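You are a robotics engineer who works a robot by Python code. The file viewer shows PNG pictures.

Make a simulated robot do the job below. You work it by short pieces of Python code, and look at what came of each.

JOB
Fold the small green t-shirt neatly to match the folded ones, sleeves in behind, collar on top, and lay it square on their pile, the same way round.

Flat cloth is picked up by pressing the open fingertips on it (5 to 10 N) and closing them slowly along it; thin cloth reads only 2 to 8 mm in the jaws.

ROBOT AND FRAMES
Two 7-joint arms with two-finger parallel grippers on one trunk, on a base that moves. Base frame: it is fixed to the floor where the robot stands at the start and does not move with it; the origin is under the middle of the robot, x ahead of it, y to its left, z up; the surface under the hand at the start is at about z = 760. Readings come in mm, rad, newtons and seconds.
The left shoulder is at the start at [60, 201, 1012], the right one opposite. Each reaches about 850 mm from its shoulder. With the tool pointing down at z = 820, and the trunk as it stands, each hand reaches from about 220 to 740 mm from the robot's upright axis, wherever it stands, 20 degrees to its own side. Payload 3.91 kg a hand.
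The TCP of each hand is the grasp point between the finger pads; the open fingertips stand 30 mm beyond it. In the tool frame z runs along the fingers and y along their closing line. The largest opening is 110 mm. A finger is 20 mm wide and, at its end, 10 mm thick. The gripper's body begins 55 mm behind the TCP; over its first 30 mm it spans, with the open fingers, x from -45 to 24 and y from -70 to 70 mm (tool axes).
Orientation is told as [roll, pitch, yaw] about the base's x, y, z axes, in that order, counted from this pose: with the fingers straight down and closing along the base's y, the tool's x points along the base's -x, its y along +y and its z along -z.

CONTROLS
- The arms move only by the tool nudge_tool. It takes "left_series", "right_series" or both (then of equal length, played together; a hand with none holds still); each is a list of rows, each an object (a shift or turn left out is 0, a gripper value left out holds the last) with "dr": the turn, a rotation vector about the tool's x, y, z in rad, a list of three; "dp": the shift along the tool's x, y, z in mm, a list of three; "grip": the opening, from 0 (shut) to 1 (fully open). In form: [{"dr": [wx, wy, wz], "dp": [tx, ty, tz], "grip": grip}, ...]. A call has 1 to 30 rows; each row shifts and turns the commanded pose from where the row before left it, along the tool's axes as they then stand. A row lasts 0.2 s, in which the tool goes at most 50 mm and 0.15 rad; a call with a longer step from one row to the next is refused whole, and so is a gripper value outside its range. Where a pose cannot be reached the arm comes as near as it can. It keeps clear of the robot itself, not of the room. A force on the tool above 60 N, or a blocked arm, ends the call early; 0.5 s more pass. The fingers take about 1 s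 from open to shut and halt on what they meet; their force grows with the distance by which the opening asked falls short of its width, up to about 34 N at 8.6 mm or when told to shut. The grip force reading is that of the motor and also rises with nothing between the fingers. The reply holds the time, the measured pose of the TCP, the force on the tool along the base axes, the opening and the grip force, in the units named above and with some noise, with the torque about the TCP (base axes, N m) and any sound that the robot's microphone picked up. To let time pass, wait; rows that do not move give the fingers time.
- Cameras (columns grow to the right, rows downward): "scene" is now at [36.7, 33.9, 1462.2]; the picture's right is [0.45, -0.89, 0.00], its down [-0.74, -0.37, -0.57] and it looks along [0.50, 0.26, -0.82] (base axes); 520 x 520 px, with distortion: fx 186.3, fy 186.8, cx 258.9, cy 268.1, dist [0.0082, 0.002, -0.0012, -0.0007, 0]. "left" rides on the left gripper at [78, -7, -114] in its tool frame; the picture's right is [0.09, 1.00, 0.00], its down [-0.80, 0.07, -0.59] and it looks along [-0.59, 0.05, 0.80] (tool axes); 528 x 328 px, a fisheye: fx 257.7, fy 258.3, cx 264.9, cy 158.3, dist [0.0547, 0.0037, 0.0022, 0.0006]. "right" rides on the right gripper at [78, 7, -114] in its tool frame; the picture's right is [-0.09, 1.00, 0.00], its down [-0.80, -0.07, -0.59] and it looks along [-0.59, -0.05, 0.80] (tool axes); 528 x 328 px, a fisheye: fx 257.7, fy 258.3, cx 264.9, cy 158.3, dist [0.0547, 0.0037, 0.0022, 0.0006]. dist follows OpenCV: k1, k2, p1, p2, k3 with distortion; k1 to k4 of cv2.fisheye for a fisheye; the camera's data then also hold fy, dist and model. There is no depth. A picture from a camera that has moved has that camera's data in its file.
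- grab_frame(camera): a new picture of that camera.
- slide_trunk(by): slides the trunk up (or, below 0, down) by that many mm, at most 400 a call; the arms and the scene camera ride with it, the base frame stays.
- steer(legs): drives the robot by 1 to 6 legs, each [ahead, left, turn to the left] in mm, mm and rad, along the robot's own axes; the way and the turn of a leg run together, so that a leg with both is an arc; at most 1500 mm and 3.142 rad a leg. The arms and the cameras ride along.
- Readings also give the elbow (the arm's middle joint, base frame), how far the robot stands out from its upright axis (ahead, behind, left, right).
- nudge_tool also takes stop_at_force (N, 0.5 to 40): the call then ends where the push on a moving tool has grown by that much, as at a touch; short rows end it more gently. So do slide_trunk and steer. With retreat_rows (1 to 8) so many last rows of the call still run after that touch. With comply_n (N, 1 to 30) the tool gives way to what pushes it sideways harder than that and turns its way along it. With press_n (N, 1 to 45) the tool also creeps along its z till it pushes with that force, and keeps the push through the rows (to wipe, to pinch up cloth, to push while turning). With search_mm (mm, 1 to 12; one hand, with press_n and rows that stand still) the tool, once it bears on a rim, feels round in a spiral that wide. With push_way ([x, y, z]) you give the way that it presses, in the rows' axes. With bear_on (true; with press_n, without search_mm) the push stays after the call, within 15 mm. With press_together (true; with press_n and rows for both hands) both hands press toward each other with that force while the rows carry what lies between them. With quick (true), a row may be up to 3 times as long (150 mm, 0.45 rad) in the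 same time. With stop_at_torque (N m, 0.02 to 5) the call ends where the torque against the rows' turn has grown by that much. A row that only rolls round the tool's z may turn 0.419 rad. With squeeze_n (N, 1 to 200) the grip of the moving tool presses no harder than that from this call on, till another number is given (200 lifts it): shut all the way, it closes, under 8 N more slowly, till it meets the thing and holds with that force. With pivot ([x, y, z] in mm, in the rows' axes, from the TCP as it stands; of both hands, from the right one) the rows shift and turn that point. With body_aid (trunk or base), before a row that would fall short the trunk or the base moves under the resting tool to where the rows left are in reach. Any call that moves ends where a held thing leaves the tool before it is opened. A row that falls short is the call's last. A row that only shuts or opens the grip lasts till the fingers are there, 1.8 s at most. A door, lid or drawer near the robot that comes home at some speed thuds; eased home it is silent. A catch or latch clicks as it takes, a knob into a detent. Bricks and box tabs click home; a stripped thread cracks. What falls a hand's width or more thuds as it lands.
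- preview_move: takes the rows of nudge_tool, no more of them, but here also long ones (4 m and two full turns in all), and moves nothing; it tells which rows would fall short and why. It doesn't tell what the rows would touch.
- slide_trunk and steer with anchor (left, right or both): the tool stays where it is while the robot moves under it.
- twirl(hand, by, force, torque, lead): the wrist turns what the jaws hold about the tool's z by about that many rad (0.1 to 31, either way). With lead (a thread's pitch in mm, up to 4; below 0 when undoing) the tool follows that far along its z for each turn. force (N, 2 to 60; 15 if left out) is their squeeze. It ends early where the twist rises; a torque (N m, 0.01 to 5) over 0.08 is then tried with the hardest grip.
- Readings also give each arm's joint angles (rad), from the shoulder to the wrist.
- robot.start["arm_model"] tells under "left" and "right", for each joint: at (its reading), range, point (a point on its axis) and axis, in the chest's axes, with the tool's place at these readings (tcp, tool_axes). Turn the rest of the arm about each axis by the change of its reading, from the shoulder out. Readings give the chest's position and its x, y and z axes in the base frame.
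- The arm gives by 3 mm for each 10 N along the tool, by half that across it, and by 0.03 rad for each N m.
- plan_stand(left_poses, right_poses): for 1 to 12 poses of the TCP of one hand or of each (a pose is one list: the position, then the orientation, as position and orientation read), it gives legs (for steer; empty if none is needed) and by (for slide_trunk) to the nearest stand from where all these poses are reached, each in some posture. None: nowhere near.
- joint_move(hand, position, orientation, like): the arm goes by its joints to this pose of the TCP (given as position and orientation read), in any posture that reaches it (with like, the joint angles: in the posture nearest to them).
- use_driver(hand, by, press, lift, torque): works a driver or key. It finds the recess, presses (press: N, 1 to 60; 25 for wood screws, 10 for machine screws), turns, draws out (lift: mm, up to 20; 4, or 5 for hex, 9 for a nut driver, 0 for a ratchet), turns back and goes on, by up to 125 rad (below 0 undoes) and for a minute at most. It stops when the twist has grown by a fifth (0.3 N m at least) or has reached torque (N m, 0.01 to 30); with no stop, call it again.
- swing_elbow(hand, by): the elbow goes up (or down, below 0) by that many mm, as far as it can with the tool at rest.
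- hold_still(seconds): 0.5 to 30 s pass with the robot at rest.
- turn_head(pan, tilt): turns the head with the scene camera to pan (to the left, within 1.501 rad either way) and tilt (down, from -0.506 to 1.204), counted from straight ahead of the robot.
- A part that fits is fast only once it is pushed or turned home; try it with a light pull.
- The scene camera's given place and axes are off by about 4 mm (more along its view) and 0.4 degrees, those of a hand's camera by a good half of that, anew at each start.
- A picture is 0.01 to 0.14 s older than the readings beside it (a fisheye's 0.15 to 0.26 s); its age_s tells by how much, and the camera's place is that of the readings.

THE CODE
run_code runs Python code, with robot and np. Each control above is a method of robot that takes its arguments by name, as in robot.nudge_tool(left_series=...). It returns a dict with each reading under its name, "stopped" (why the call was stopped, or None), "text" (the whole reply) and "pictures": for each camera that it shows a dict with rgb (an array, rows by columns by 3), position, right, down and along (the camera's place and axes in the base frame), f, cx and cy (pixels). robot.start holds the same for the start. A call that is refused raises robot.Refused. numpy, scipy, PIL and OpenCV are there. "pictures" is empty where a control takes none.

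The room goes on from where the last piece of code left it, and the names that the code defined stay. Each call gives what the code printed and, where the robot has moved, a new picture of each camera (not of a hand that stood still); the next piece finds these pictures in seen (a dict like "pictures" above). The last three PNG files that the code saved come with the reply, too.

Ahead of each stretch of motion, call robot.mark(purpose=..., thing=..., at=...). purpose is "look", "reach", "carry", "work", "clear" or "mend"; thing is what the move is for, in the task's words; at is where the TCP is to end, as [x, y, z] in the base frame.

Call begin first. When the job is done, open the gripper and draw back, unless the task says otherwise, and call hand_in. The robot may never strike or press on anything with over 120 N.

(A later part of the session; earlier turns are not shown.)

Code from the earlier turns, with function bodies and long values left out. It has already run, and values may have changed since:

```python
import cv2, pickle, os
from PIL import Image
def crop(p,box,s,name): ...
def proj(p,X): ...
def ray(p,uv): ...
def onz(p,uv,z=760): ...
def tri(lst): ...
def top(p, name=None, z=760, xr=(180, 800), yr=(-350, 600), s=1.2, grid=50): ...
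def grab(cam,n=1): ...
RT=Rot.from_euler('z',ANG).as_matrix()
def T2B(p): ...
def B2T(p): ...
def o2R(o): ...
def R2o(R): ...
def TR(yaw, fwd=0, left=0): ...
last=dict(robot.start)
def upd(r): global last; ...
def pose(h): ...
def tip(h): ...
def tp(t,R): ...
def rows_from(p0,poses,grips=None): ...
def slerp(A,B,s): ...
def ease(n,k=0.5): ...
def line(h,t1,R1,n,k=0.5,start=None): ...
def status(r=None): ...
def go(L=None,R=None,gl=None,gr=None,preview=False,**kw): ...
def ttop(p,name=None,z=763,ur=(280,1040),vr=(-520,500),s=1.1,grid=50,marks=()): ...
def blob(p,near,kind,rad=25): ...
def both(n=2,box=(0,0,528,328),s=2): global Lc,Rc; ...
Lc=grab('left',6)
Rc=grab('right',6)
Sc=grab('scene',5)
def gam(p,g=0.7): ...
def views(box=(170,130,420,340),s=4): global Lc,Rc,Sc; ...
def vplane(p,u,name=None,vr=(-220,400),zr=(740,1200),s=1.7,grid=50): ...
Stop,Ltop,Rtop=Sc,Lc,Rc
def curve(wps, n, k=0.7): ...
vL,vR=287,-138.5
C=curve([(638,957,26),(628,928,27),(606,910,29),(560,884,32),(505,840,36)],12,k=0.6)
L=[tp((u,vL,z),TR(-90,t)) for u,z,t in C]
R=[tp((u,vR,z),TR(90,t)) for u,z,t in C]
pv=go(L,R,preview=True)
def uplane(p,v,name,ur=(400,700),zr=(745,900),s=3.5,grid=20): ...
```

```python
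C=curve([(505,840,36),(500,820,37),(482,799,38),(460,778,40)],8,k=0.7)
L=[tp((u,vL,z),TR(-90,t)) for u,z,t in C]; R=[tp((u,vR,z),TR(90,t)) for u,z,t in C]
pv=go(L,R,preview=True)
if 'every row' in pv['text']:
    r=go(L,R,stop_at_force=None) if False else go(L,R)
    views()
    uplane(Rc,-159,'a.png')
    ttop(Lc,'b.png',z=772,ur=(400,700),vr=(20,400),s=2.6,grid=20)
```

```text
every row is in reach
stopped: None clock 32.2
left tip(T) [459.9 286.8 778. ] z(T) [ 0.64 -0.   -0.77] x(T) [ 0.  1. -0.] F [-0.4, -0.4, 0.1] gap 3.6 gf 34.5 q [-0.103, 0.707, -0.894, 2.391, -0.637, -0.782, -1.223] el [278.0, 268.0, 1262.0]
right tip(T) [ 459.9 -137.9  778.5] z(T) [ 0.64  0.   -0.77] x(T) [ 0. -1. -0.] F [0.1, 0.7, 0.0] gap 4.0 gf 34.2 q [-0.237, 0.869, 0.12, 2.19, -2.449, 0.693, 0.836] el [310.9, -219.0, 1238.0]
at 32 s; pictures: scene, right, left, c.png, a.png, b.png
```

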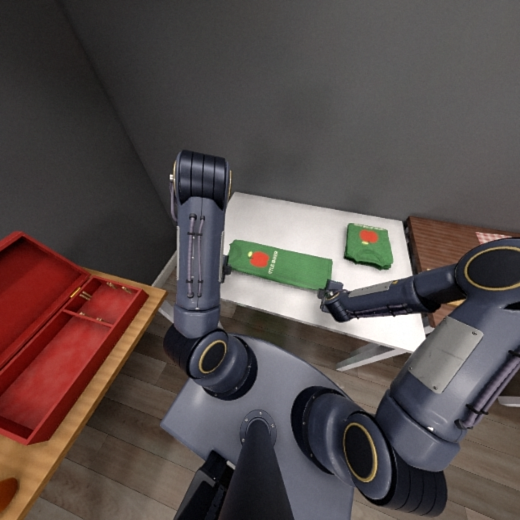

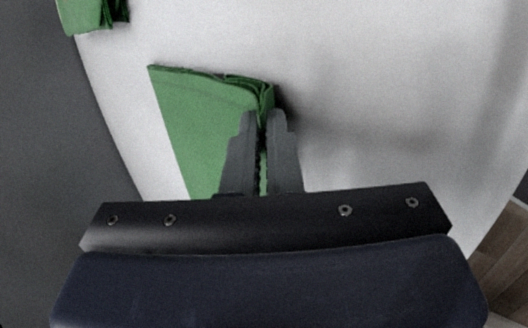

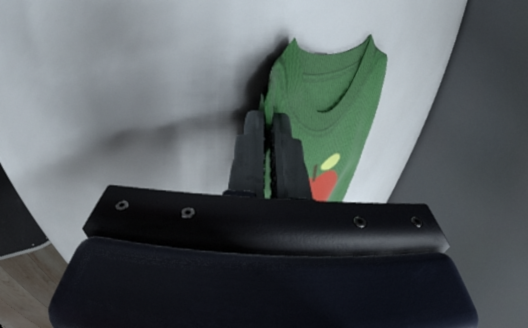

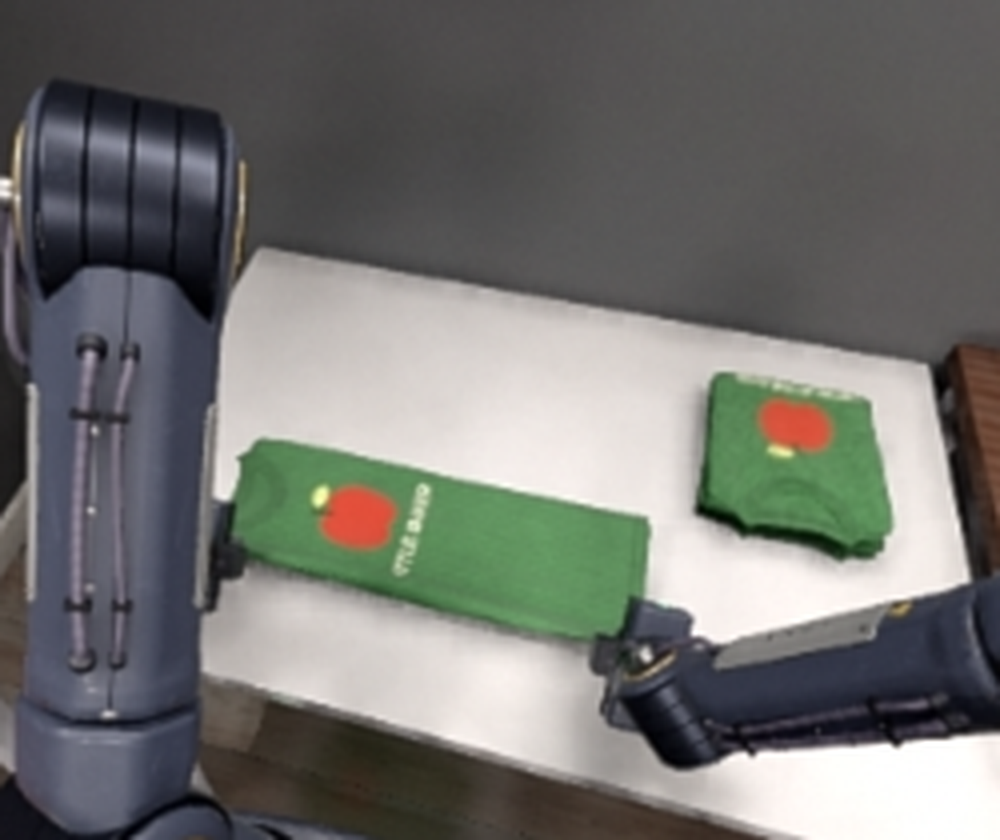

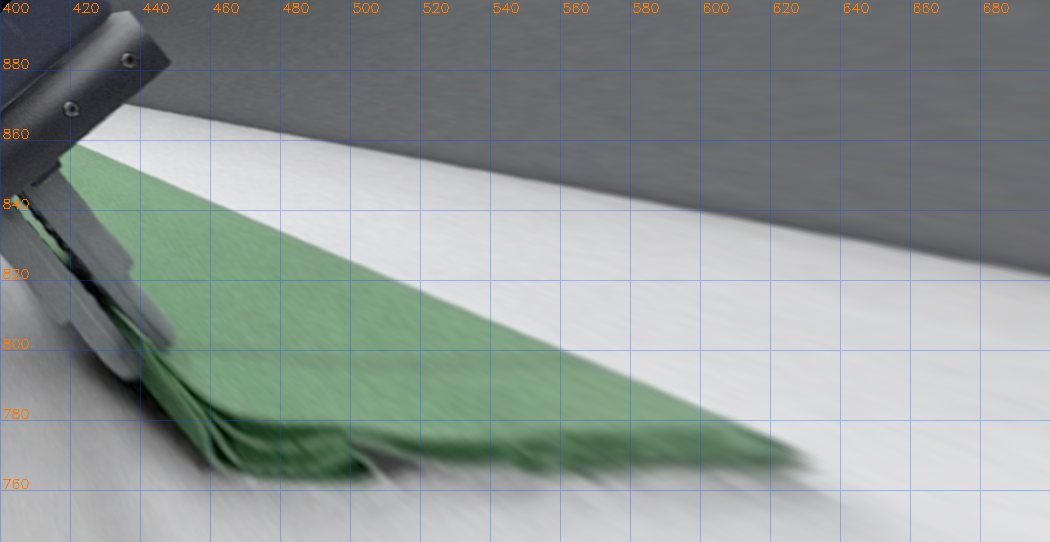

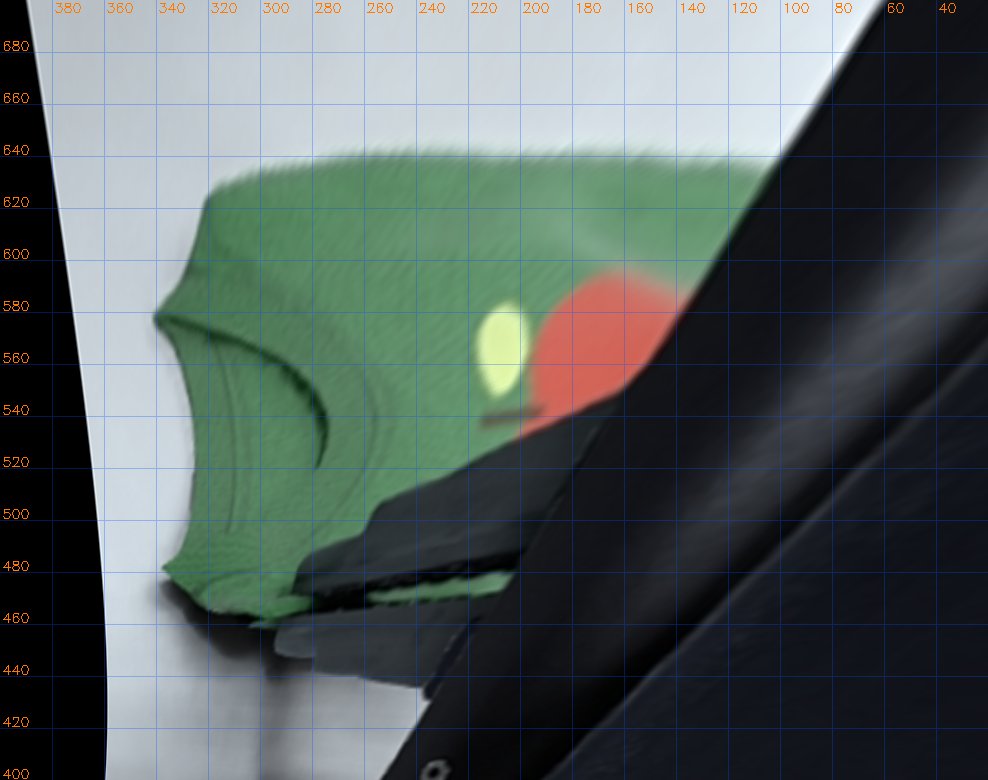

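```python
t=np.radians(40); up=np.array([np.cos(t),0,np.sin(t)]); back=np.array([-np.sin(t),0,np.cos(t)])
robot.mark(purpose='clear',thing='small green t-shirt',at=[float(x) for x in tp((420,vL,860),TR(-90,30))[0]])
def rel(v,yaw):
    p0=np.array([460,v,778.])
    pts=[(p0+3*up,40),(p0+6*up,40),(p0+7*up+3*back,40),(p0+6*up+14*back,40),(p0+5*up+30*back,40),(p0+6*up+50*back,38),(p0+14*up+70*back,34),(p0+24*up+84*back,30)]
    return [tp(p,TR(yaw,a)) for p,a in pts]
L=rel(vL,-90);R=rel(vR,90); g=[0.24]*5+[0.3,0.4,0.5]
pv=go(L,R,preview=True)
if 'every row' in pv['text']:
    r=go(L,R,gl=g,gr=g)
    views()
    ttop(Sc,'c.png',z=775,ur=(380,720),vr=(-220,400),s=1.7)
```

```text
every row is in reach
stopped: None clock 34.4
left tip(T) [424.4 287.4 857.7] z(T) [ 0.5  -0.   -0.87] x(T) [0. 1. 0.] F [-0.6, 0.1, 0.3] gap 54.7 gf 0.1 q [-0.183, 0.093, -0.75, 2.396, -0.941, 0.016, -1.086] el [91.0, 311.0, 1330.0]
right tip(T) [ 424.6 -139.1  858.2] z(T) [ 0.5  -0.01 -0.86] x(T) [-0.01 -1.    0.  ] F [0.0, 0.0, -0.1] gap 55.3 gf 0.0 q [-0.48, 0.532, -0.024, 2.201, -1.539, 0.412, 0.073] el [212.0, -227.0, 1313.0]
at 34 s; pictures: scene, right, left, a.png, b.png, c.png
```

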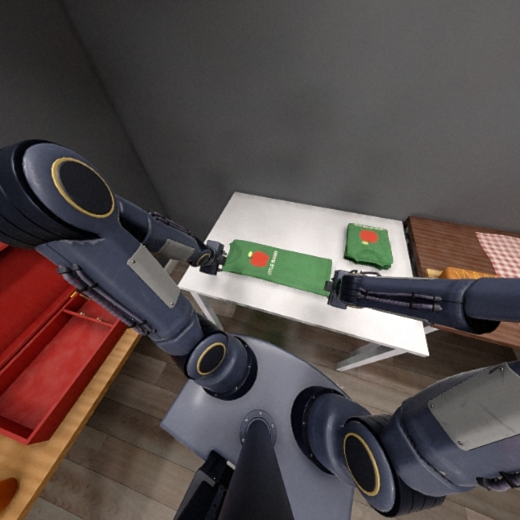

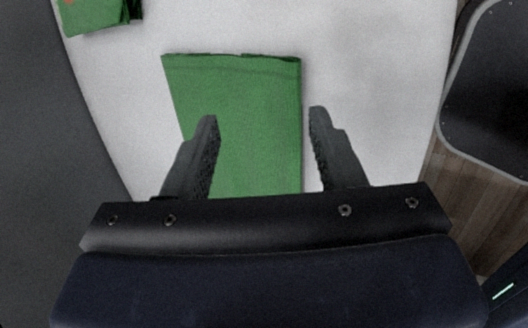

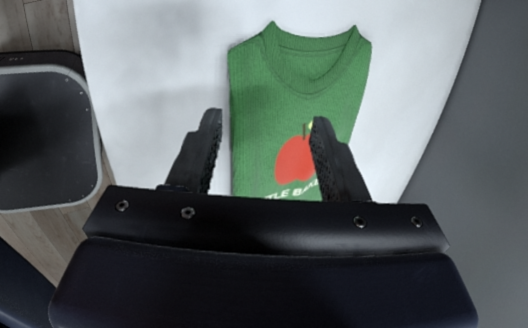

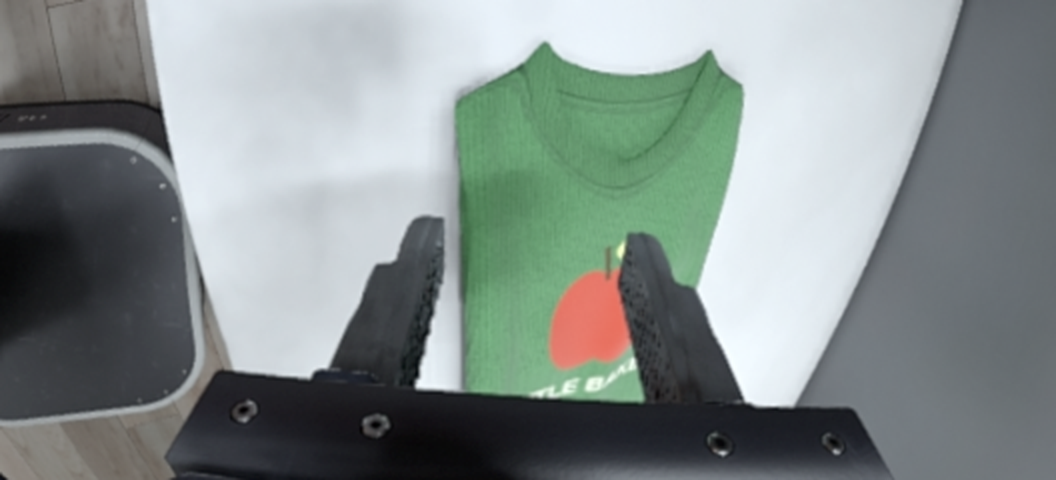

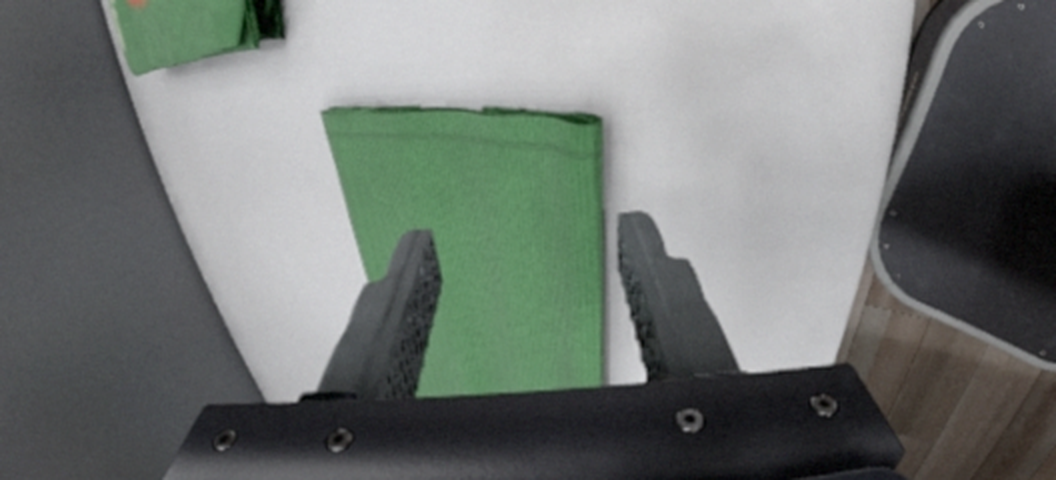

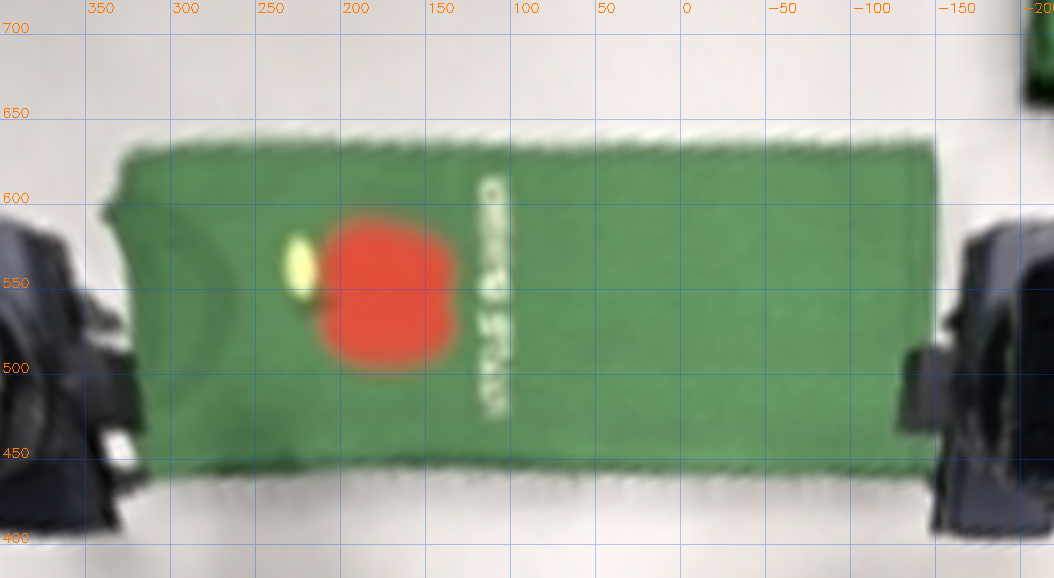

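```python
ttop(Lc,'a.png',z=770,ur=(400,700),vr=(20,400),s=2.6,grid=20)
ttop(Rc,'b.png',z=768,ur=(400,700),vr=(-220,160),s=2.6,grid=20)
crop(gam(Lc),(210,10,390,210),5,'c.png')
Sstrip,Lstrip,Rstrip=Sc,Lc,Rc
def P6(pr): return [float(x) for x in np.r_[pr[0],R2o(pr[1])]]
for tilt in (-20,0,10,20,30):
    r=robot.plan_stand(left_poses=[P6(tp((862,-235,812),TR(-90,tilt)))],right_poses=[P6(tp((862,-385,812),TR(90,tilt)))])
    print(tilt,r['text'].replace('\n',' | '))
```

```text
-20 legs: [[375.0, 0.0, 0.0]] | by: 100.0
0 legs: [[375.0, 0.0, 0.0]] | by: 100.0
10 legs: [[300.0, -75.0, 0.0]] | by: 100.0
20 legs: [[300.0, -75.0, 0.0]] | by: 100.0
30 legs: [[300.0, -75.0, 0.0]] | by: -200.0
at 34 s; pictures: scene, a.png, b.png, c.png
```

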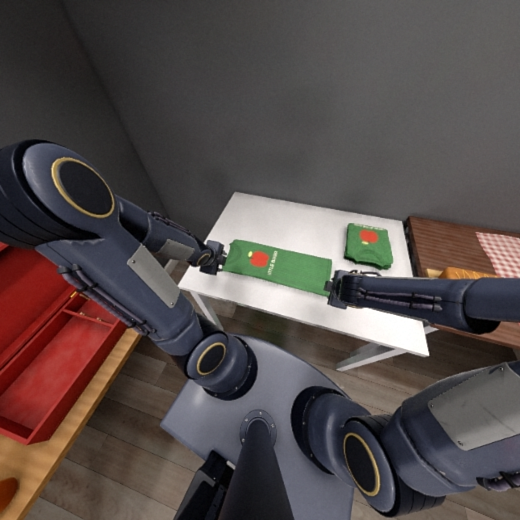

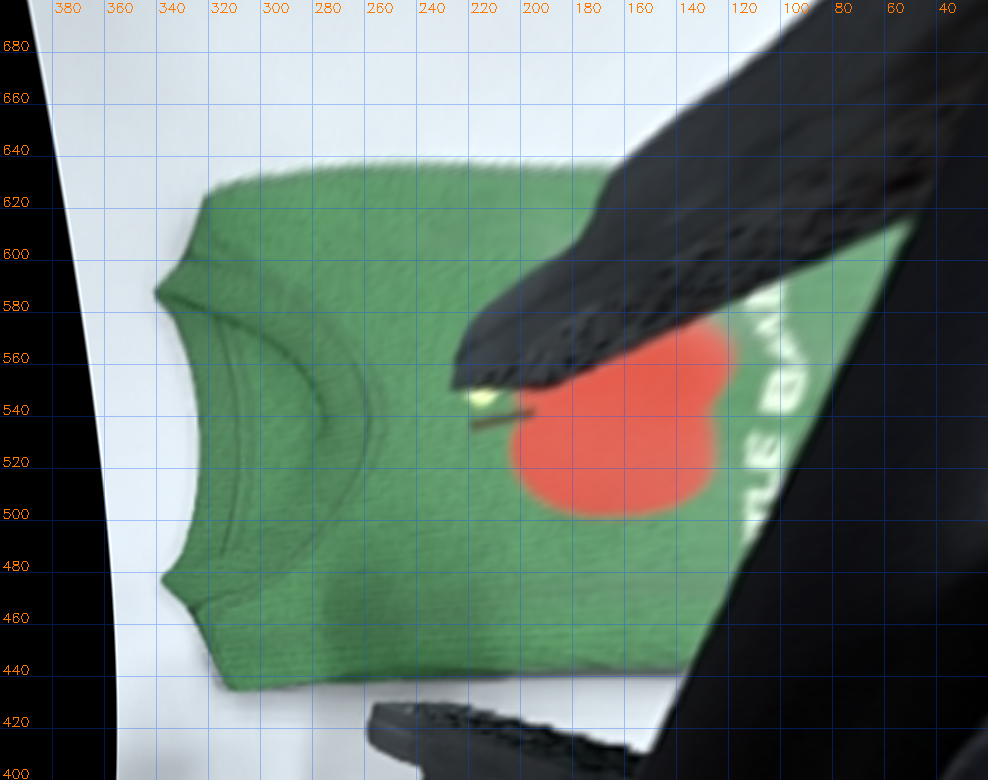

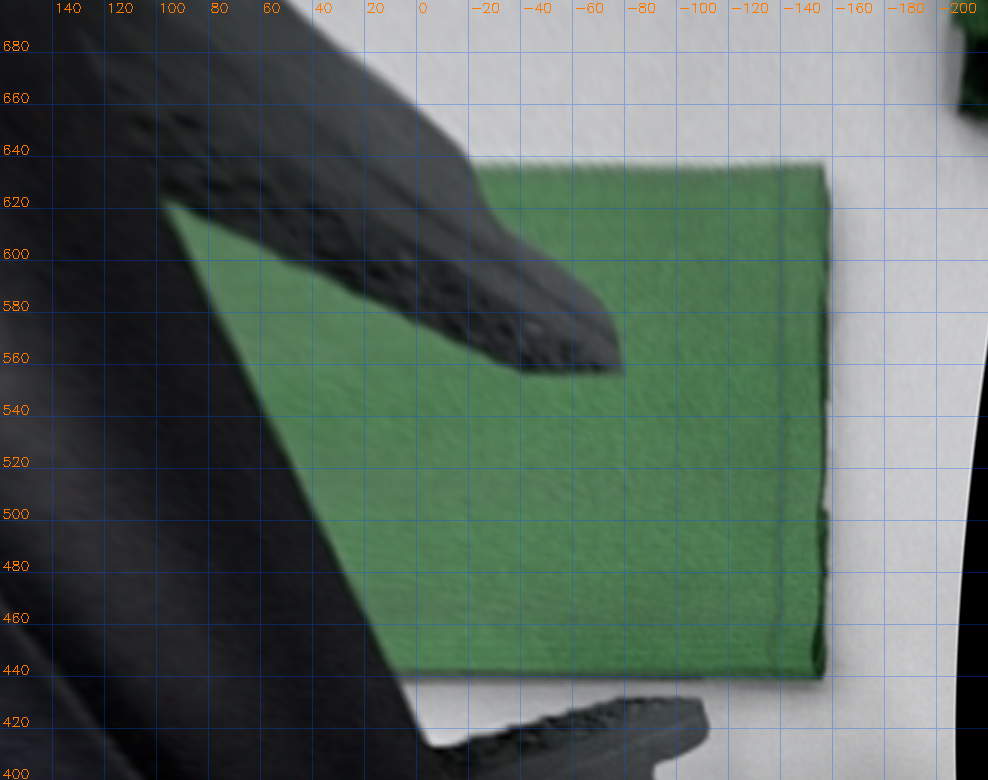

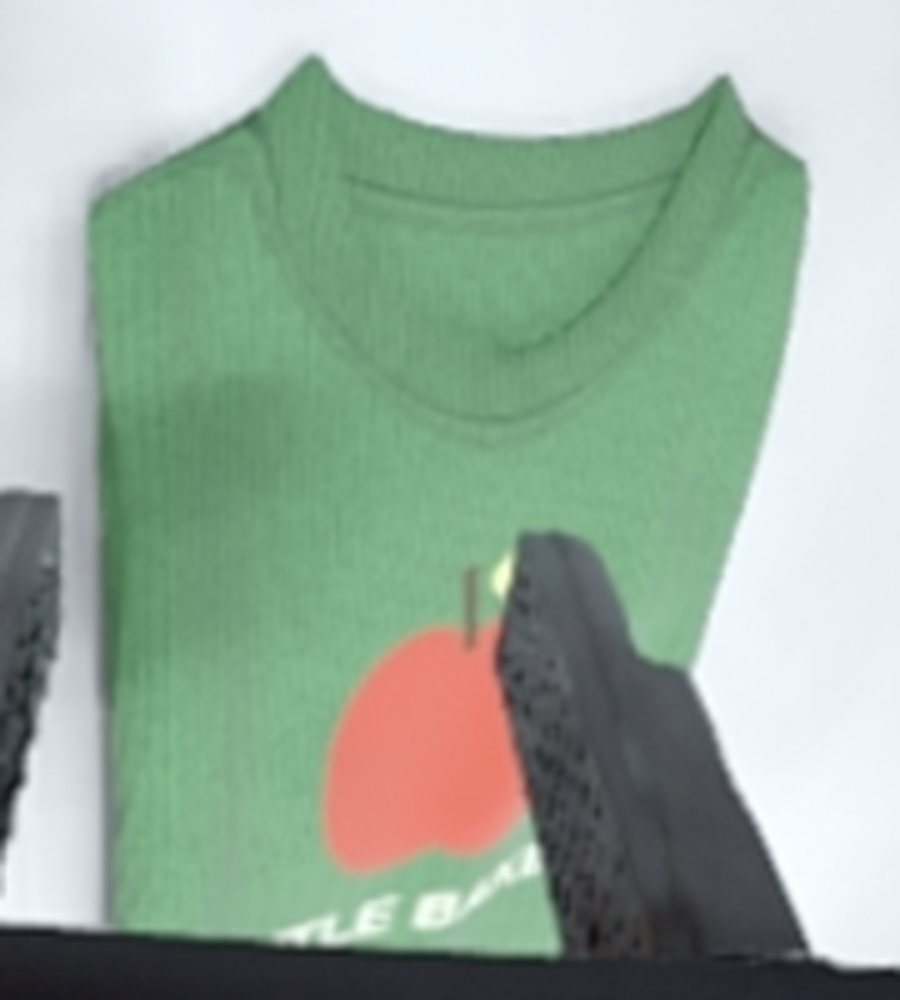

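```python
def arc(h,t1,R1,n,lift=30,k=0.6):
    t0,Ra=tip(h),pose(h)[1]
    return [tp(t0+s*(np.array(t1,float)-t0)+np.array([0,0,lift*np.sin(np.pi*s)]),slerp(Ra,R1,s)) for s in ease(n,k)]
L=arc('left',(610,83,800),TR(-180),16); R=arc('right',(463,83,800),TR(0),16)
go(L,R,preview=True)
# later rows: lift and quarter turn
def pair(c,ang,half=73.5,fwd=0):
    # ang 0: left hand on the far side; ang 90: left hand on the left
    a=np.radians(ang); d=np.array([np.cos(a),np.sin(a),0]); c=np.array(c,float)
    return tp(c+half*d,TR(-180+ang,fwd)),tp(c-half*d,TR(ang,fwd))
seq=[pair((536,83,765),0),pair((536,130,900),0),pair((520,120,1030),0),pair((480,40,1030),30),pair((440,-50,1030),60),pair((400,-150,1030),90)]
go(L+[s[0] for s in seq],R+[s[1] for s in seq],preview=True)
# chest plate and leg
for nm,p,uvs in (('Rtop',Rtop,[(410,150),(416,115),(425,90),(430,155),(436,118)]),):
    for uv in uvs: print(uv,[np.round(onz(p,uv,z)[:2]) for z in (660,700,740,780)])
crop(gam(Rtop,0.5),(350,0,528,240),4,'a.png')
crop(gam(Ltop,0.5),(0,0,200,260),4,'b.png')
crop(Sstrip,(320,320,440,390),8,'c.png')
```

```text
every row is in reach
every row is in reach
(410, 150) [array([100., 219.]), array([121., 195.]), array([143., 172.]), array([164., 149.])]
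(416, 115) [array([129., 111.]), array([149.,  94.]), array([168.,  78.]), array([188.,  62.])]
(425, 90) [array([133.,  38.]), array([152.,  27.]), array([171.,  15.]), array([191.,   4.])]
(430, 155) [array([ 32., 219.]), array([ 58., 196.]), array([ 84., 173.]), array([110., 149.])]
(436, 118) [array([ 70., 104.]), array([93., 88.]), array([117.,  72.]), array([140.,  56.])]
at 34 s; pictures: scene, a.png, b.png, c.png
```

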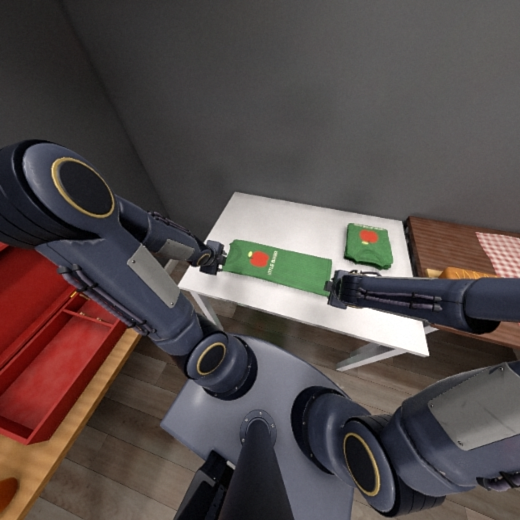

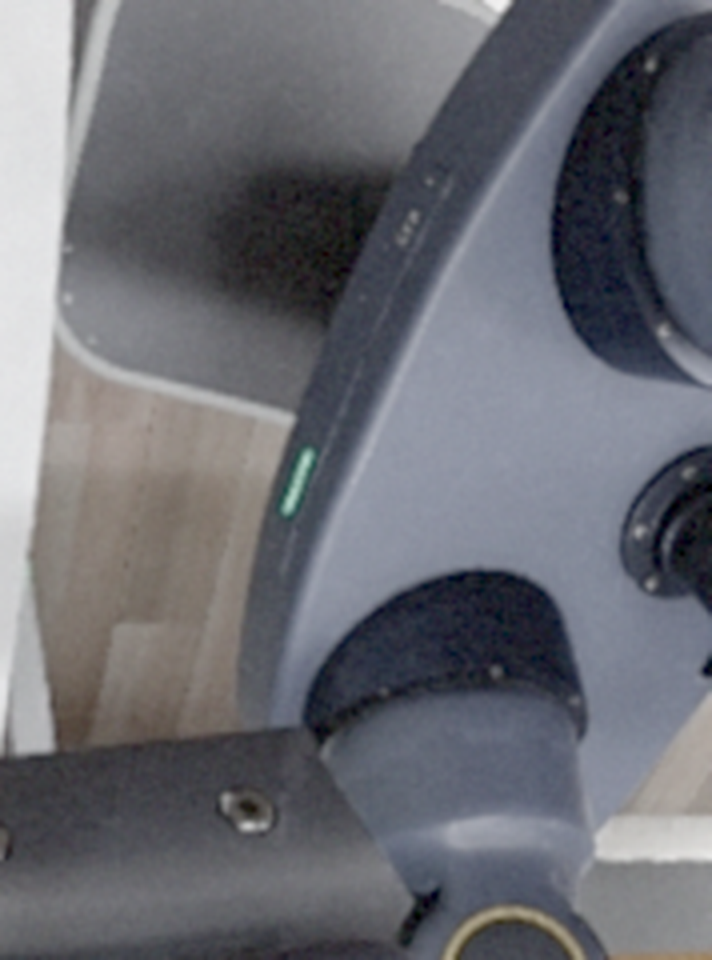

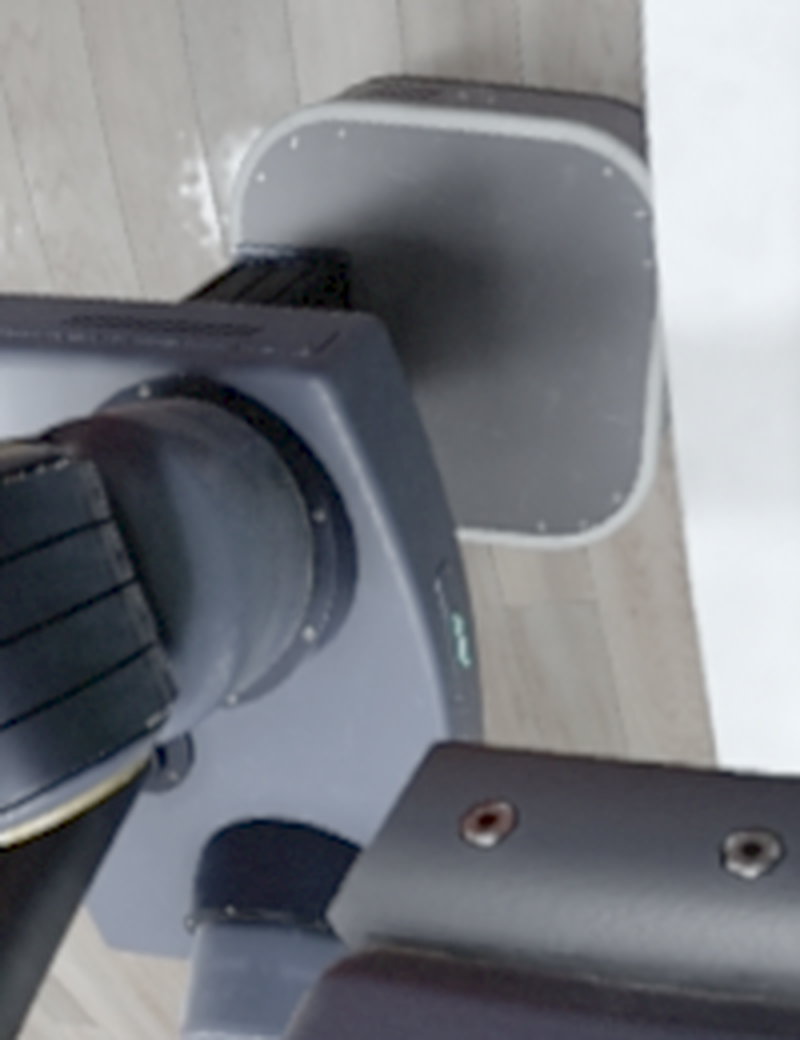

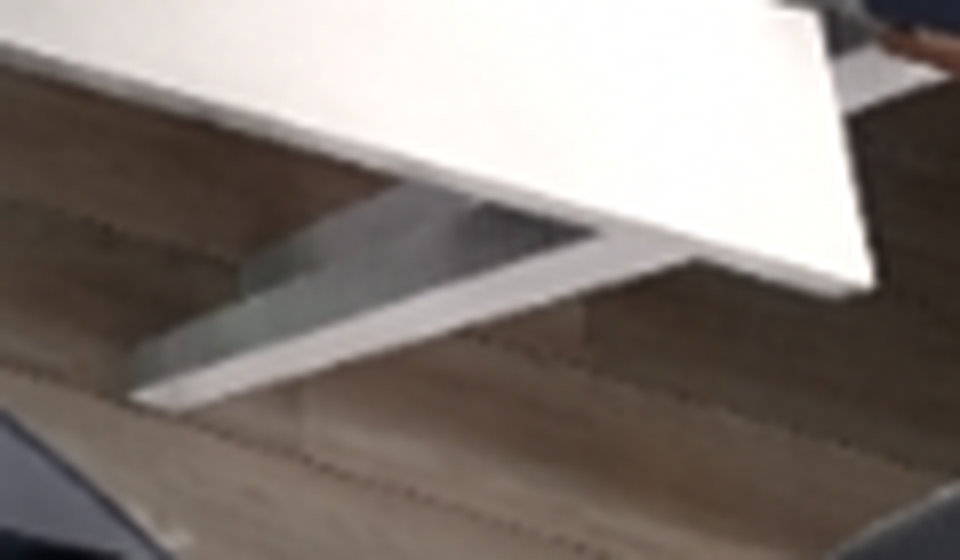

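```python
X,e=tri([(Rtop,(424,120)),(Ltop,(114.5,159.5))]); print('LED',X,e)
xf=X[0]
def onx(p,uv,x):
    d=ray(p,uv); return p['position']+d*(x-p['position'][0])/d[0]
print('R bottom edge',[np.round(onx(Rtop,(350+a/4-.5,b/4-.5),xf)) for a,b in [(280,455),(300,395),(268,500)]])
print('R top edge',[np.round(onx(Rtop,(350+a/4-.5,b/4-.5),xf)) for a,b in [(325,500),(345,440),(310,550)]])
print('L bottom edge',[np.round(onx(Ltop,(a/4-.5,b/4-.5),xf)) for a,b in [(470,580),(476,620),(480,660)]])
print('L top edge',[np.round(onx(Ltop,(a/4-.5,b/4-.5),xf)) for a,b in [(432,650),(438,690)]])
# front-left corner: vertical edge seen by the left camera; x,y from the scene camera outline
for z in (700,720,740,760,780): print(z,'top corner',np.round(onz(Ltop,(79,94),z)),'bottom corner',np.round(onz(Ltop,(94.5,78),z)))
# leg
for a,b in [(130,400),(178,413),(130,358),(238,300)]:
    print('foot',np.round(B2T(onz(Sstrip,(320+a/8-.5,320+b/8-.5),0))))
def onu(p,uv,u):
    d=B2T(ray(p,uv)); c=B2T(p['position']); return c+d*(u-c[0])/d[0]
for u in (335,350): print(u,[np.round(onu(Sstrip,(320+a/8-.5,320+b/8-.5),u)) for a,b in [(600,232),(695,258),(130,400)]])
```

```text
LED [177.17779854  58.40498098 802.98683493] [array([0.1, 0.1]), array([ 0.1, -0. ])]
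R bottom edge [array([177.,  59., 771.]), array([177.,  26., 765.]), array([177.,  83., 780.])]
R top edge [array([177.,  50., 836.]), array([177.,  20., 829.]), array([177.,  74., 844.])]
L bottom edge [array([177.,  81., 776.]), array([177.,  47., 768.]), array([177.,  15., 766.])]
L top edge [array([177.,  90., 854.]), array([177.,  62., 852.])]
700 top corner [ 61. 161. 700.] bottom corner [103. 205. 700.]
720 top corner [ 70. 170. 720.] bottom corner [111. 213. 720.]
740 top corner [ 80. 180. 740.] bottom corner [118. 221. 740.]
760 top corner [ 89. 189. 760.] bottom corner [126. 228. 760.]
780 top corner [ 98. 199. 780.] bottom corner [134. 236. 780.]
foot [ 339. -442.    0.]
foot [ 341. -482.    0.]
foot [ 372. -440.    0.]
foot [ 447. -530.    0.]
335 [array([ 335., -432.,  694.]), array([ 335., -473.,  695.]), array([ 335., -435.,   20.])]
350 [array([ 350., -455.,  655.]), array([ 350., -499.,  656.]), array([ 350., -459.,  -54.])]
at 34 s; pictures: none, as the robot has not moved
```

```python
robot.mark(purpose='reach',thing='small green t-shirt',at=[float(x) for x in tp((610,83,765),TR(-180))[0]])
L=arc('left',(609,83,800),TR(-180),16,lift=25); R=arc('right',(464,83,800),TR(0),16,lift=25)
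r=go(L,R,gl=0.55,gr=0.55)
views()
ttop(Lc,'a.png',z=770,ur=(400,700),vr=(-180,360),s=2,grid=20)
ttop(Rc,'b.png',z=770,ur=(400,700),vr=(-180,360),s=2,grid=20)
```

```text
stopped: None clock 38.1
left tip(T) [608.7  82.6 799.1] z(T) [-0.  0. -1.] x(T) [ 1. -0. -0.] F [-0.1, -0.1, 0.0] gap 60.8 gf 0.1 q [0.122, 0.941, 0.272, 1.278, -0.663, 1.066, -2.552] el [331.0, 301.0, 1187.0]
right tip(T) [463.8  83.2 799.2] z(T) [-0.   -0.01 -1.  ] x(T) [-1. -0.  0.] F [0.3, -0.1, 0.1] gap 60.2 gf 0.1 q [-0.682, 1.18, 0.124, 1.241, -0.442, 1.021, 0.848] el [303.0, -60.0, 1200.0]
at 38 s; pictures: scene, right, left, c.png, a.png, b.png
```

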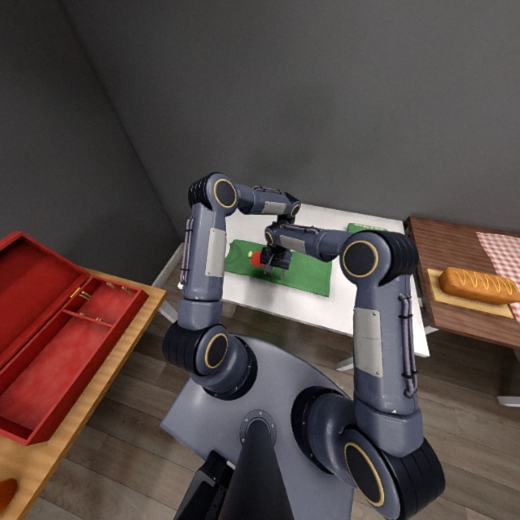

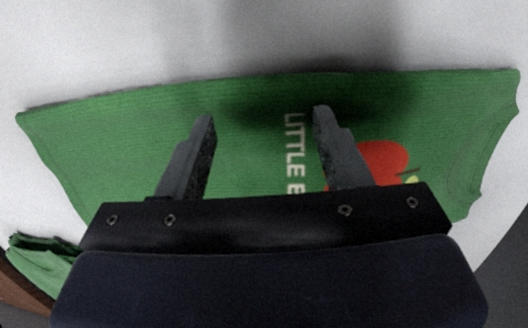

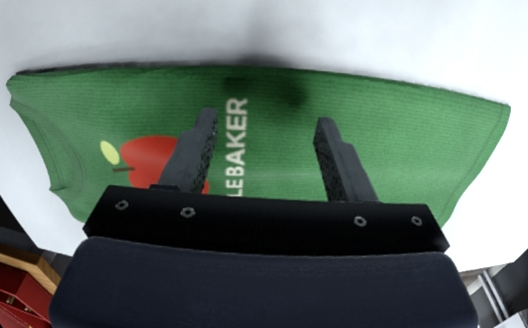

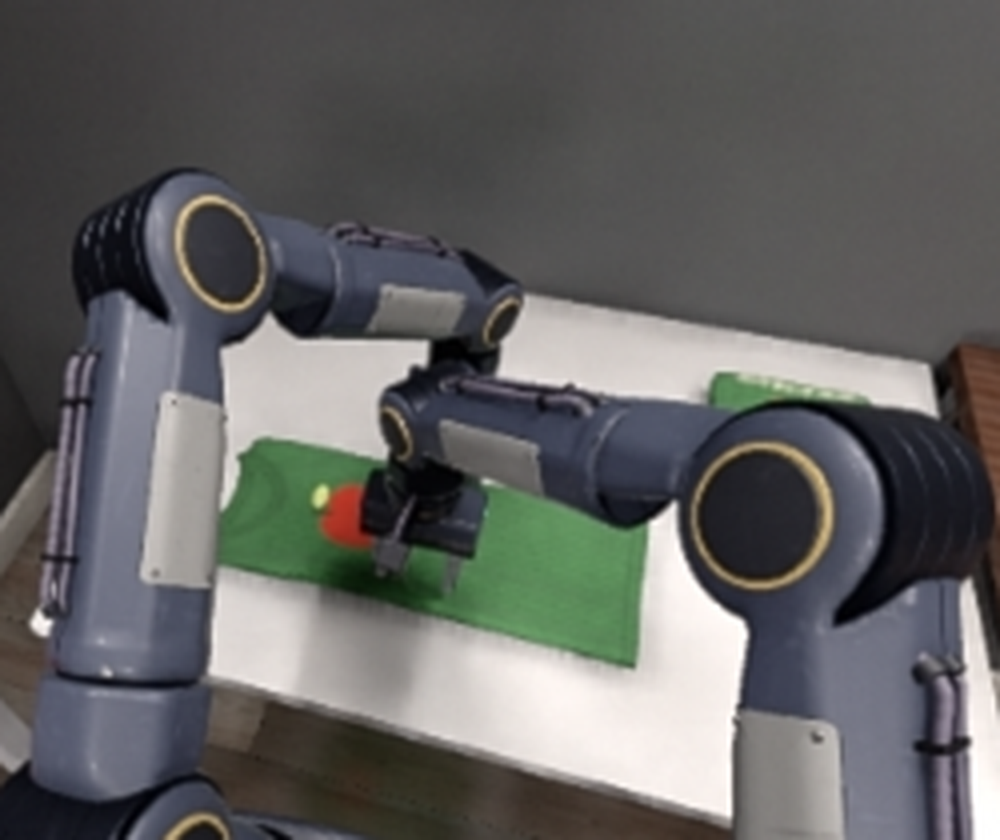

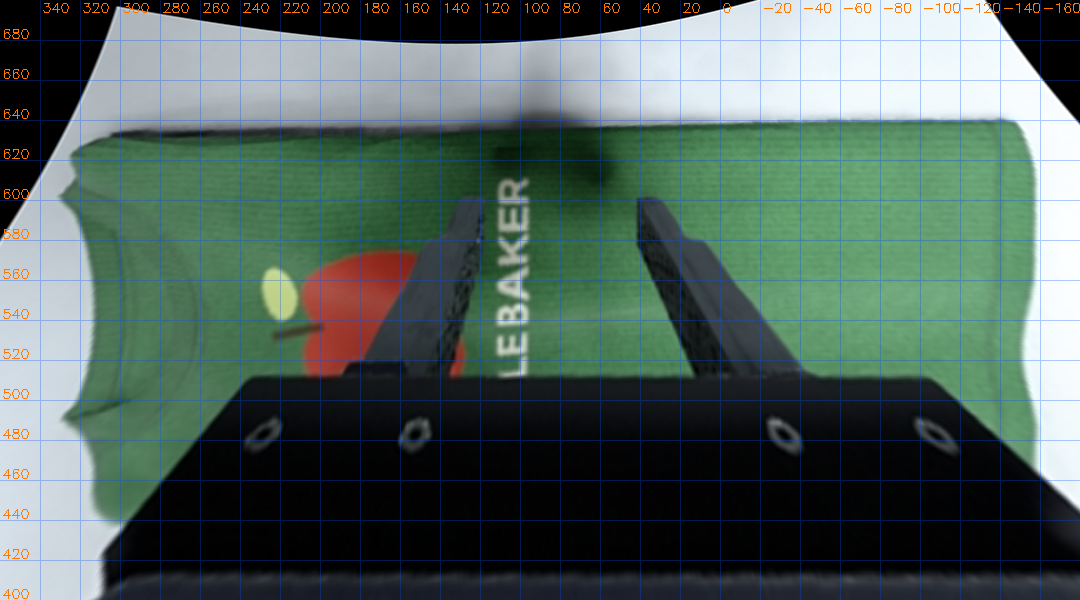

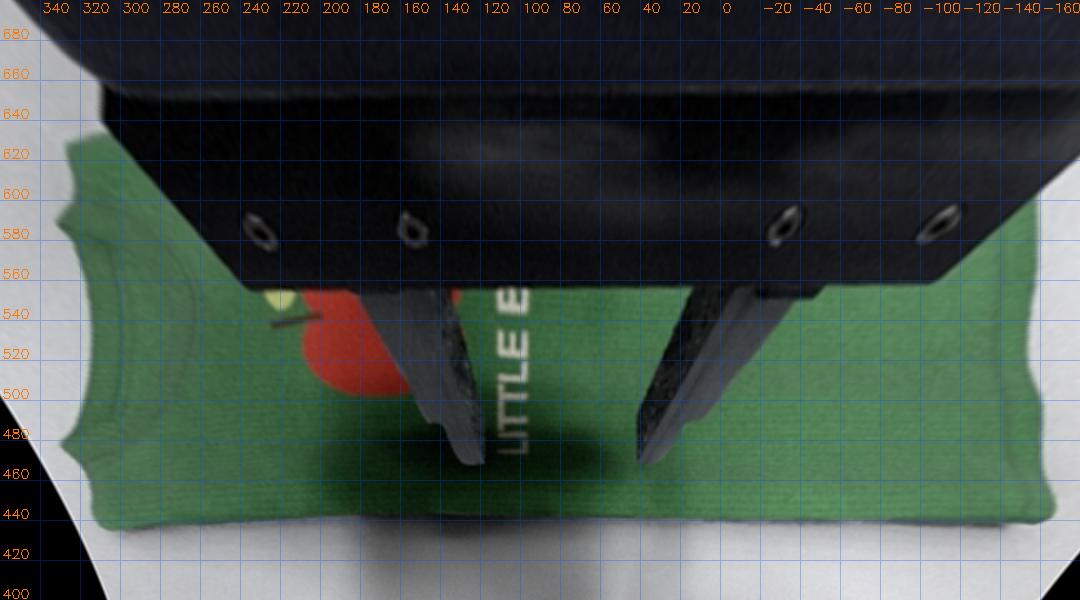

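```python
L=line('left',(611,85,773),TR(-180),3); R=line('right',(465,85,773),TR(0),3)
r=go(L,R)
z=[dict(dp=[0,0,0])]*4
r=upd(robot.nudge_tool(left_series=z,right_series=z,press_n=8)); status(r)
if min(last['left_contact_force'][2],last['right_contact_force'][2])>4:
    gs=[0.46,0.37,0.28,0.19,0.0,0.0,0.0]
    z=[dict(dp=[0,0,0],grip=g) for g in gs]
    r=upd(robot.nudge_tool(left_series=z,right_series=z,press_n=8)); status(r)
views()
crop(gam(Lc,0.55),(130,30,400,200),4,'a.png');crop(gam(Rc,0.55),(130,30,400,200),4,'b.png')
```

```text
stopped: None clock 39.9
left tip(T) [611.7  85.6 774.3] z(T) [ 0.  0. -1.] x(T) [ 1. -0.  0.] F [-0.2, -0.1, 0.0] gap 60.8 gf 0.0 q [0.134, 0.983, 0.257, 1.278, -0.684, 1.014, -2.545] el [339.0, 301.0, 1175.0]
right tip(T) [464.2  85.5 773.5] z(T) [-0.  0. -1.] x(T) [-1. -0.  0.] F [-0.1, 0.0, 0.3] gap 60.2 gf 0.1 q [-0.675, 1.225, 0.113, 1.246, -0.45, 0.958, 0.852] el [308.0, -54.0, 1188.0]
stopped: None clock 41.0
left tip(T) [611.9  85.1 764.4] z(T) [ 0.01  0.   -1.  ] x(T) [ 1.   -0.    0.01] F [-1.0, 0.5, 8.6] gap 60.8 gf 0.2 q [0.138, 1.004, 0.251, 1.274, -0.691, 0.995, -2.539] el [342.0, 300.0, 1169.0]
right tip(T) [464.8  85.7 764.8] z(T) [ 0.    0.01 -1.  ] x(T) [-1. -0. -0.] F [-0.8, -0.9, 6.1] gap 60.2 gf 0.1 q [-0.672, 1.244, 0.11, 1.239, -0.452, 0.944, 0.852] el [310.0, -51.0, 1182.0]
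stopped: None clock 45.1
left tip(T) [612.2  85.1 764.6] z(T) [ 0.01  0.01 -1.  ] x(T) [1.   0.   0.01] F [-0.9, 0.1, 6.5] gap 7.0 gf 21.4 q [0.133, 1.002, 0.248, 1.276, -0.695, 0.993, -2.531] el [342.0, 299.0, 1170.0]
right tip(T) [465.4  85.9 764.6] z(T) [ 0. -0. -1.] x(T) [-1.  0. -0.] F [0.1, 0.2, 8.1] gap 7.4 gf 24.0 q [-0.675, 1.248, 0.106, 1.234, -0.45, 0.951, 0.857] el [310.0, -50.0, 1181.0]
at 45 s; pictures: scene, right, left, c.png, a.png, b.png
```

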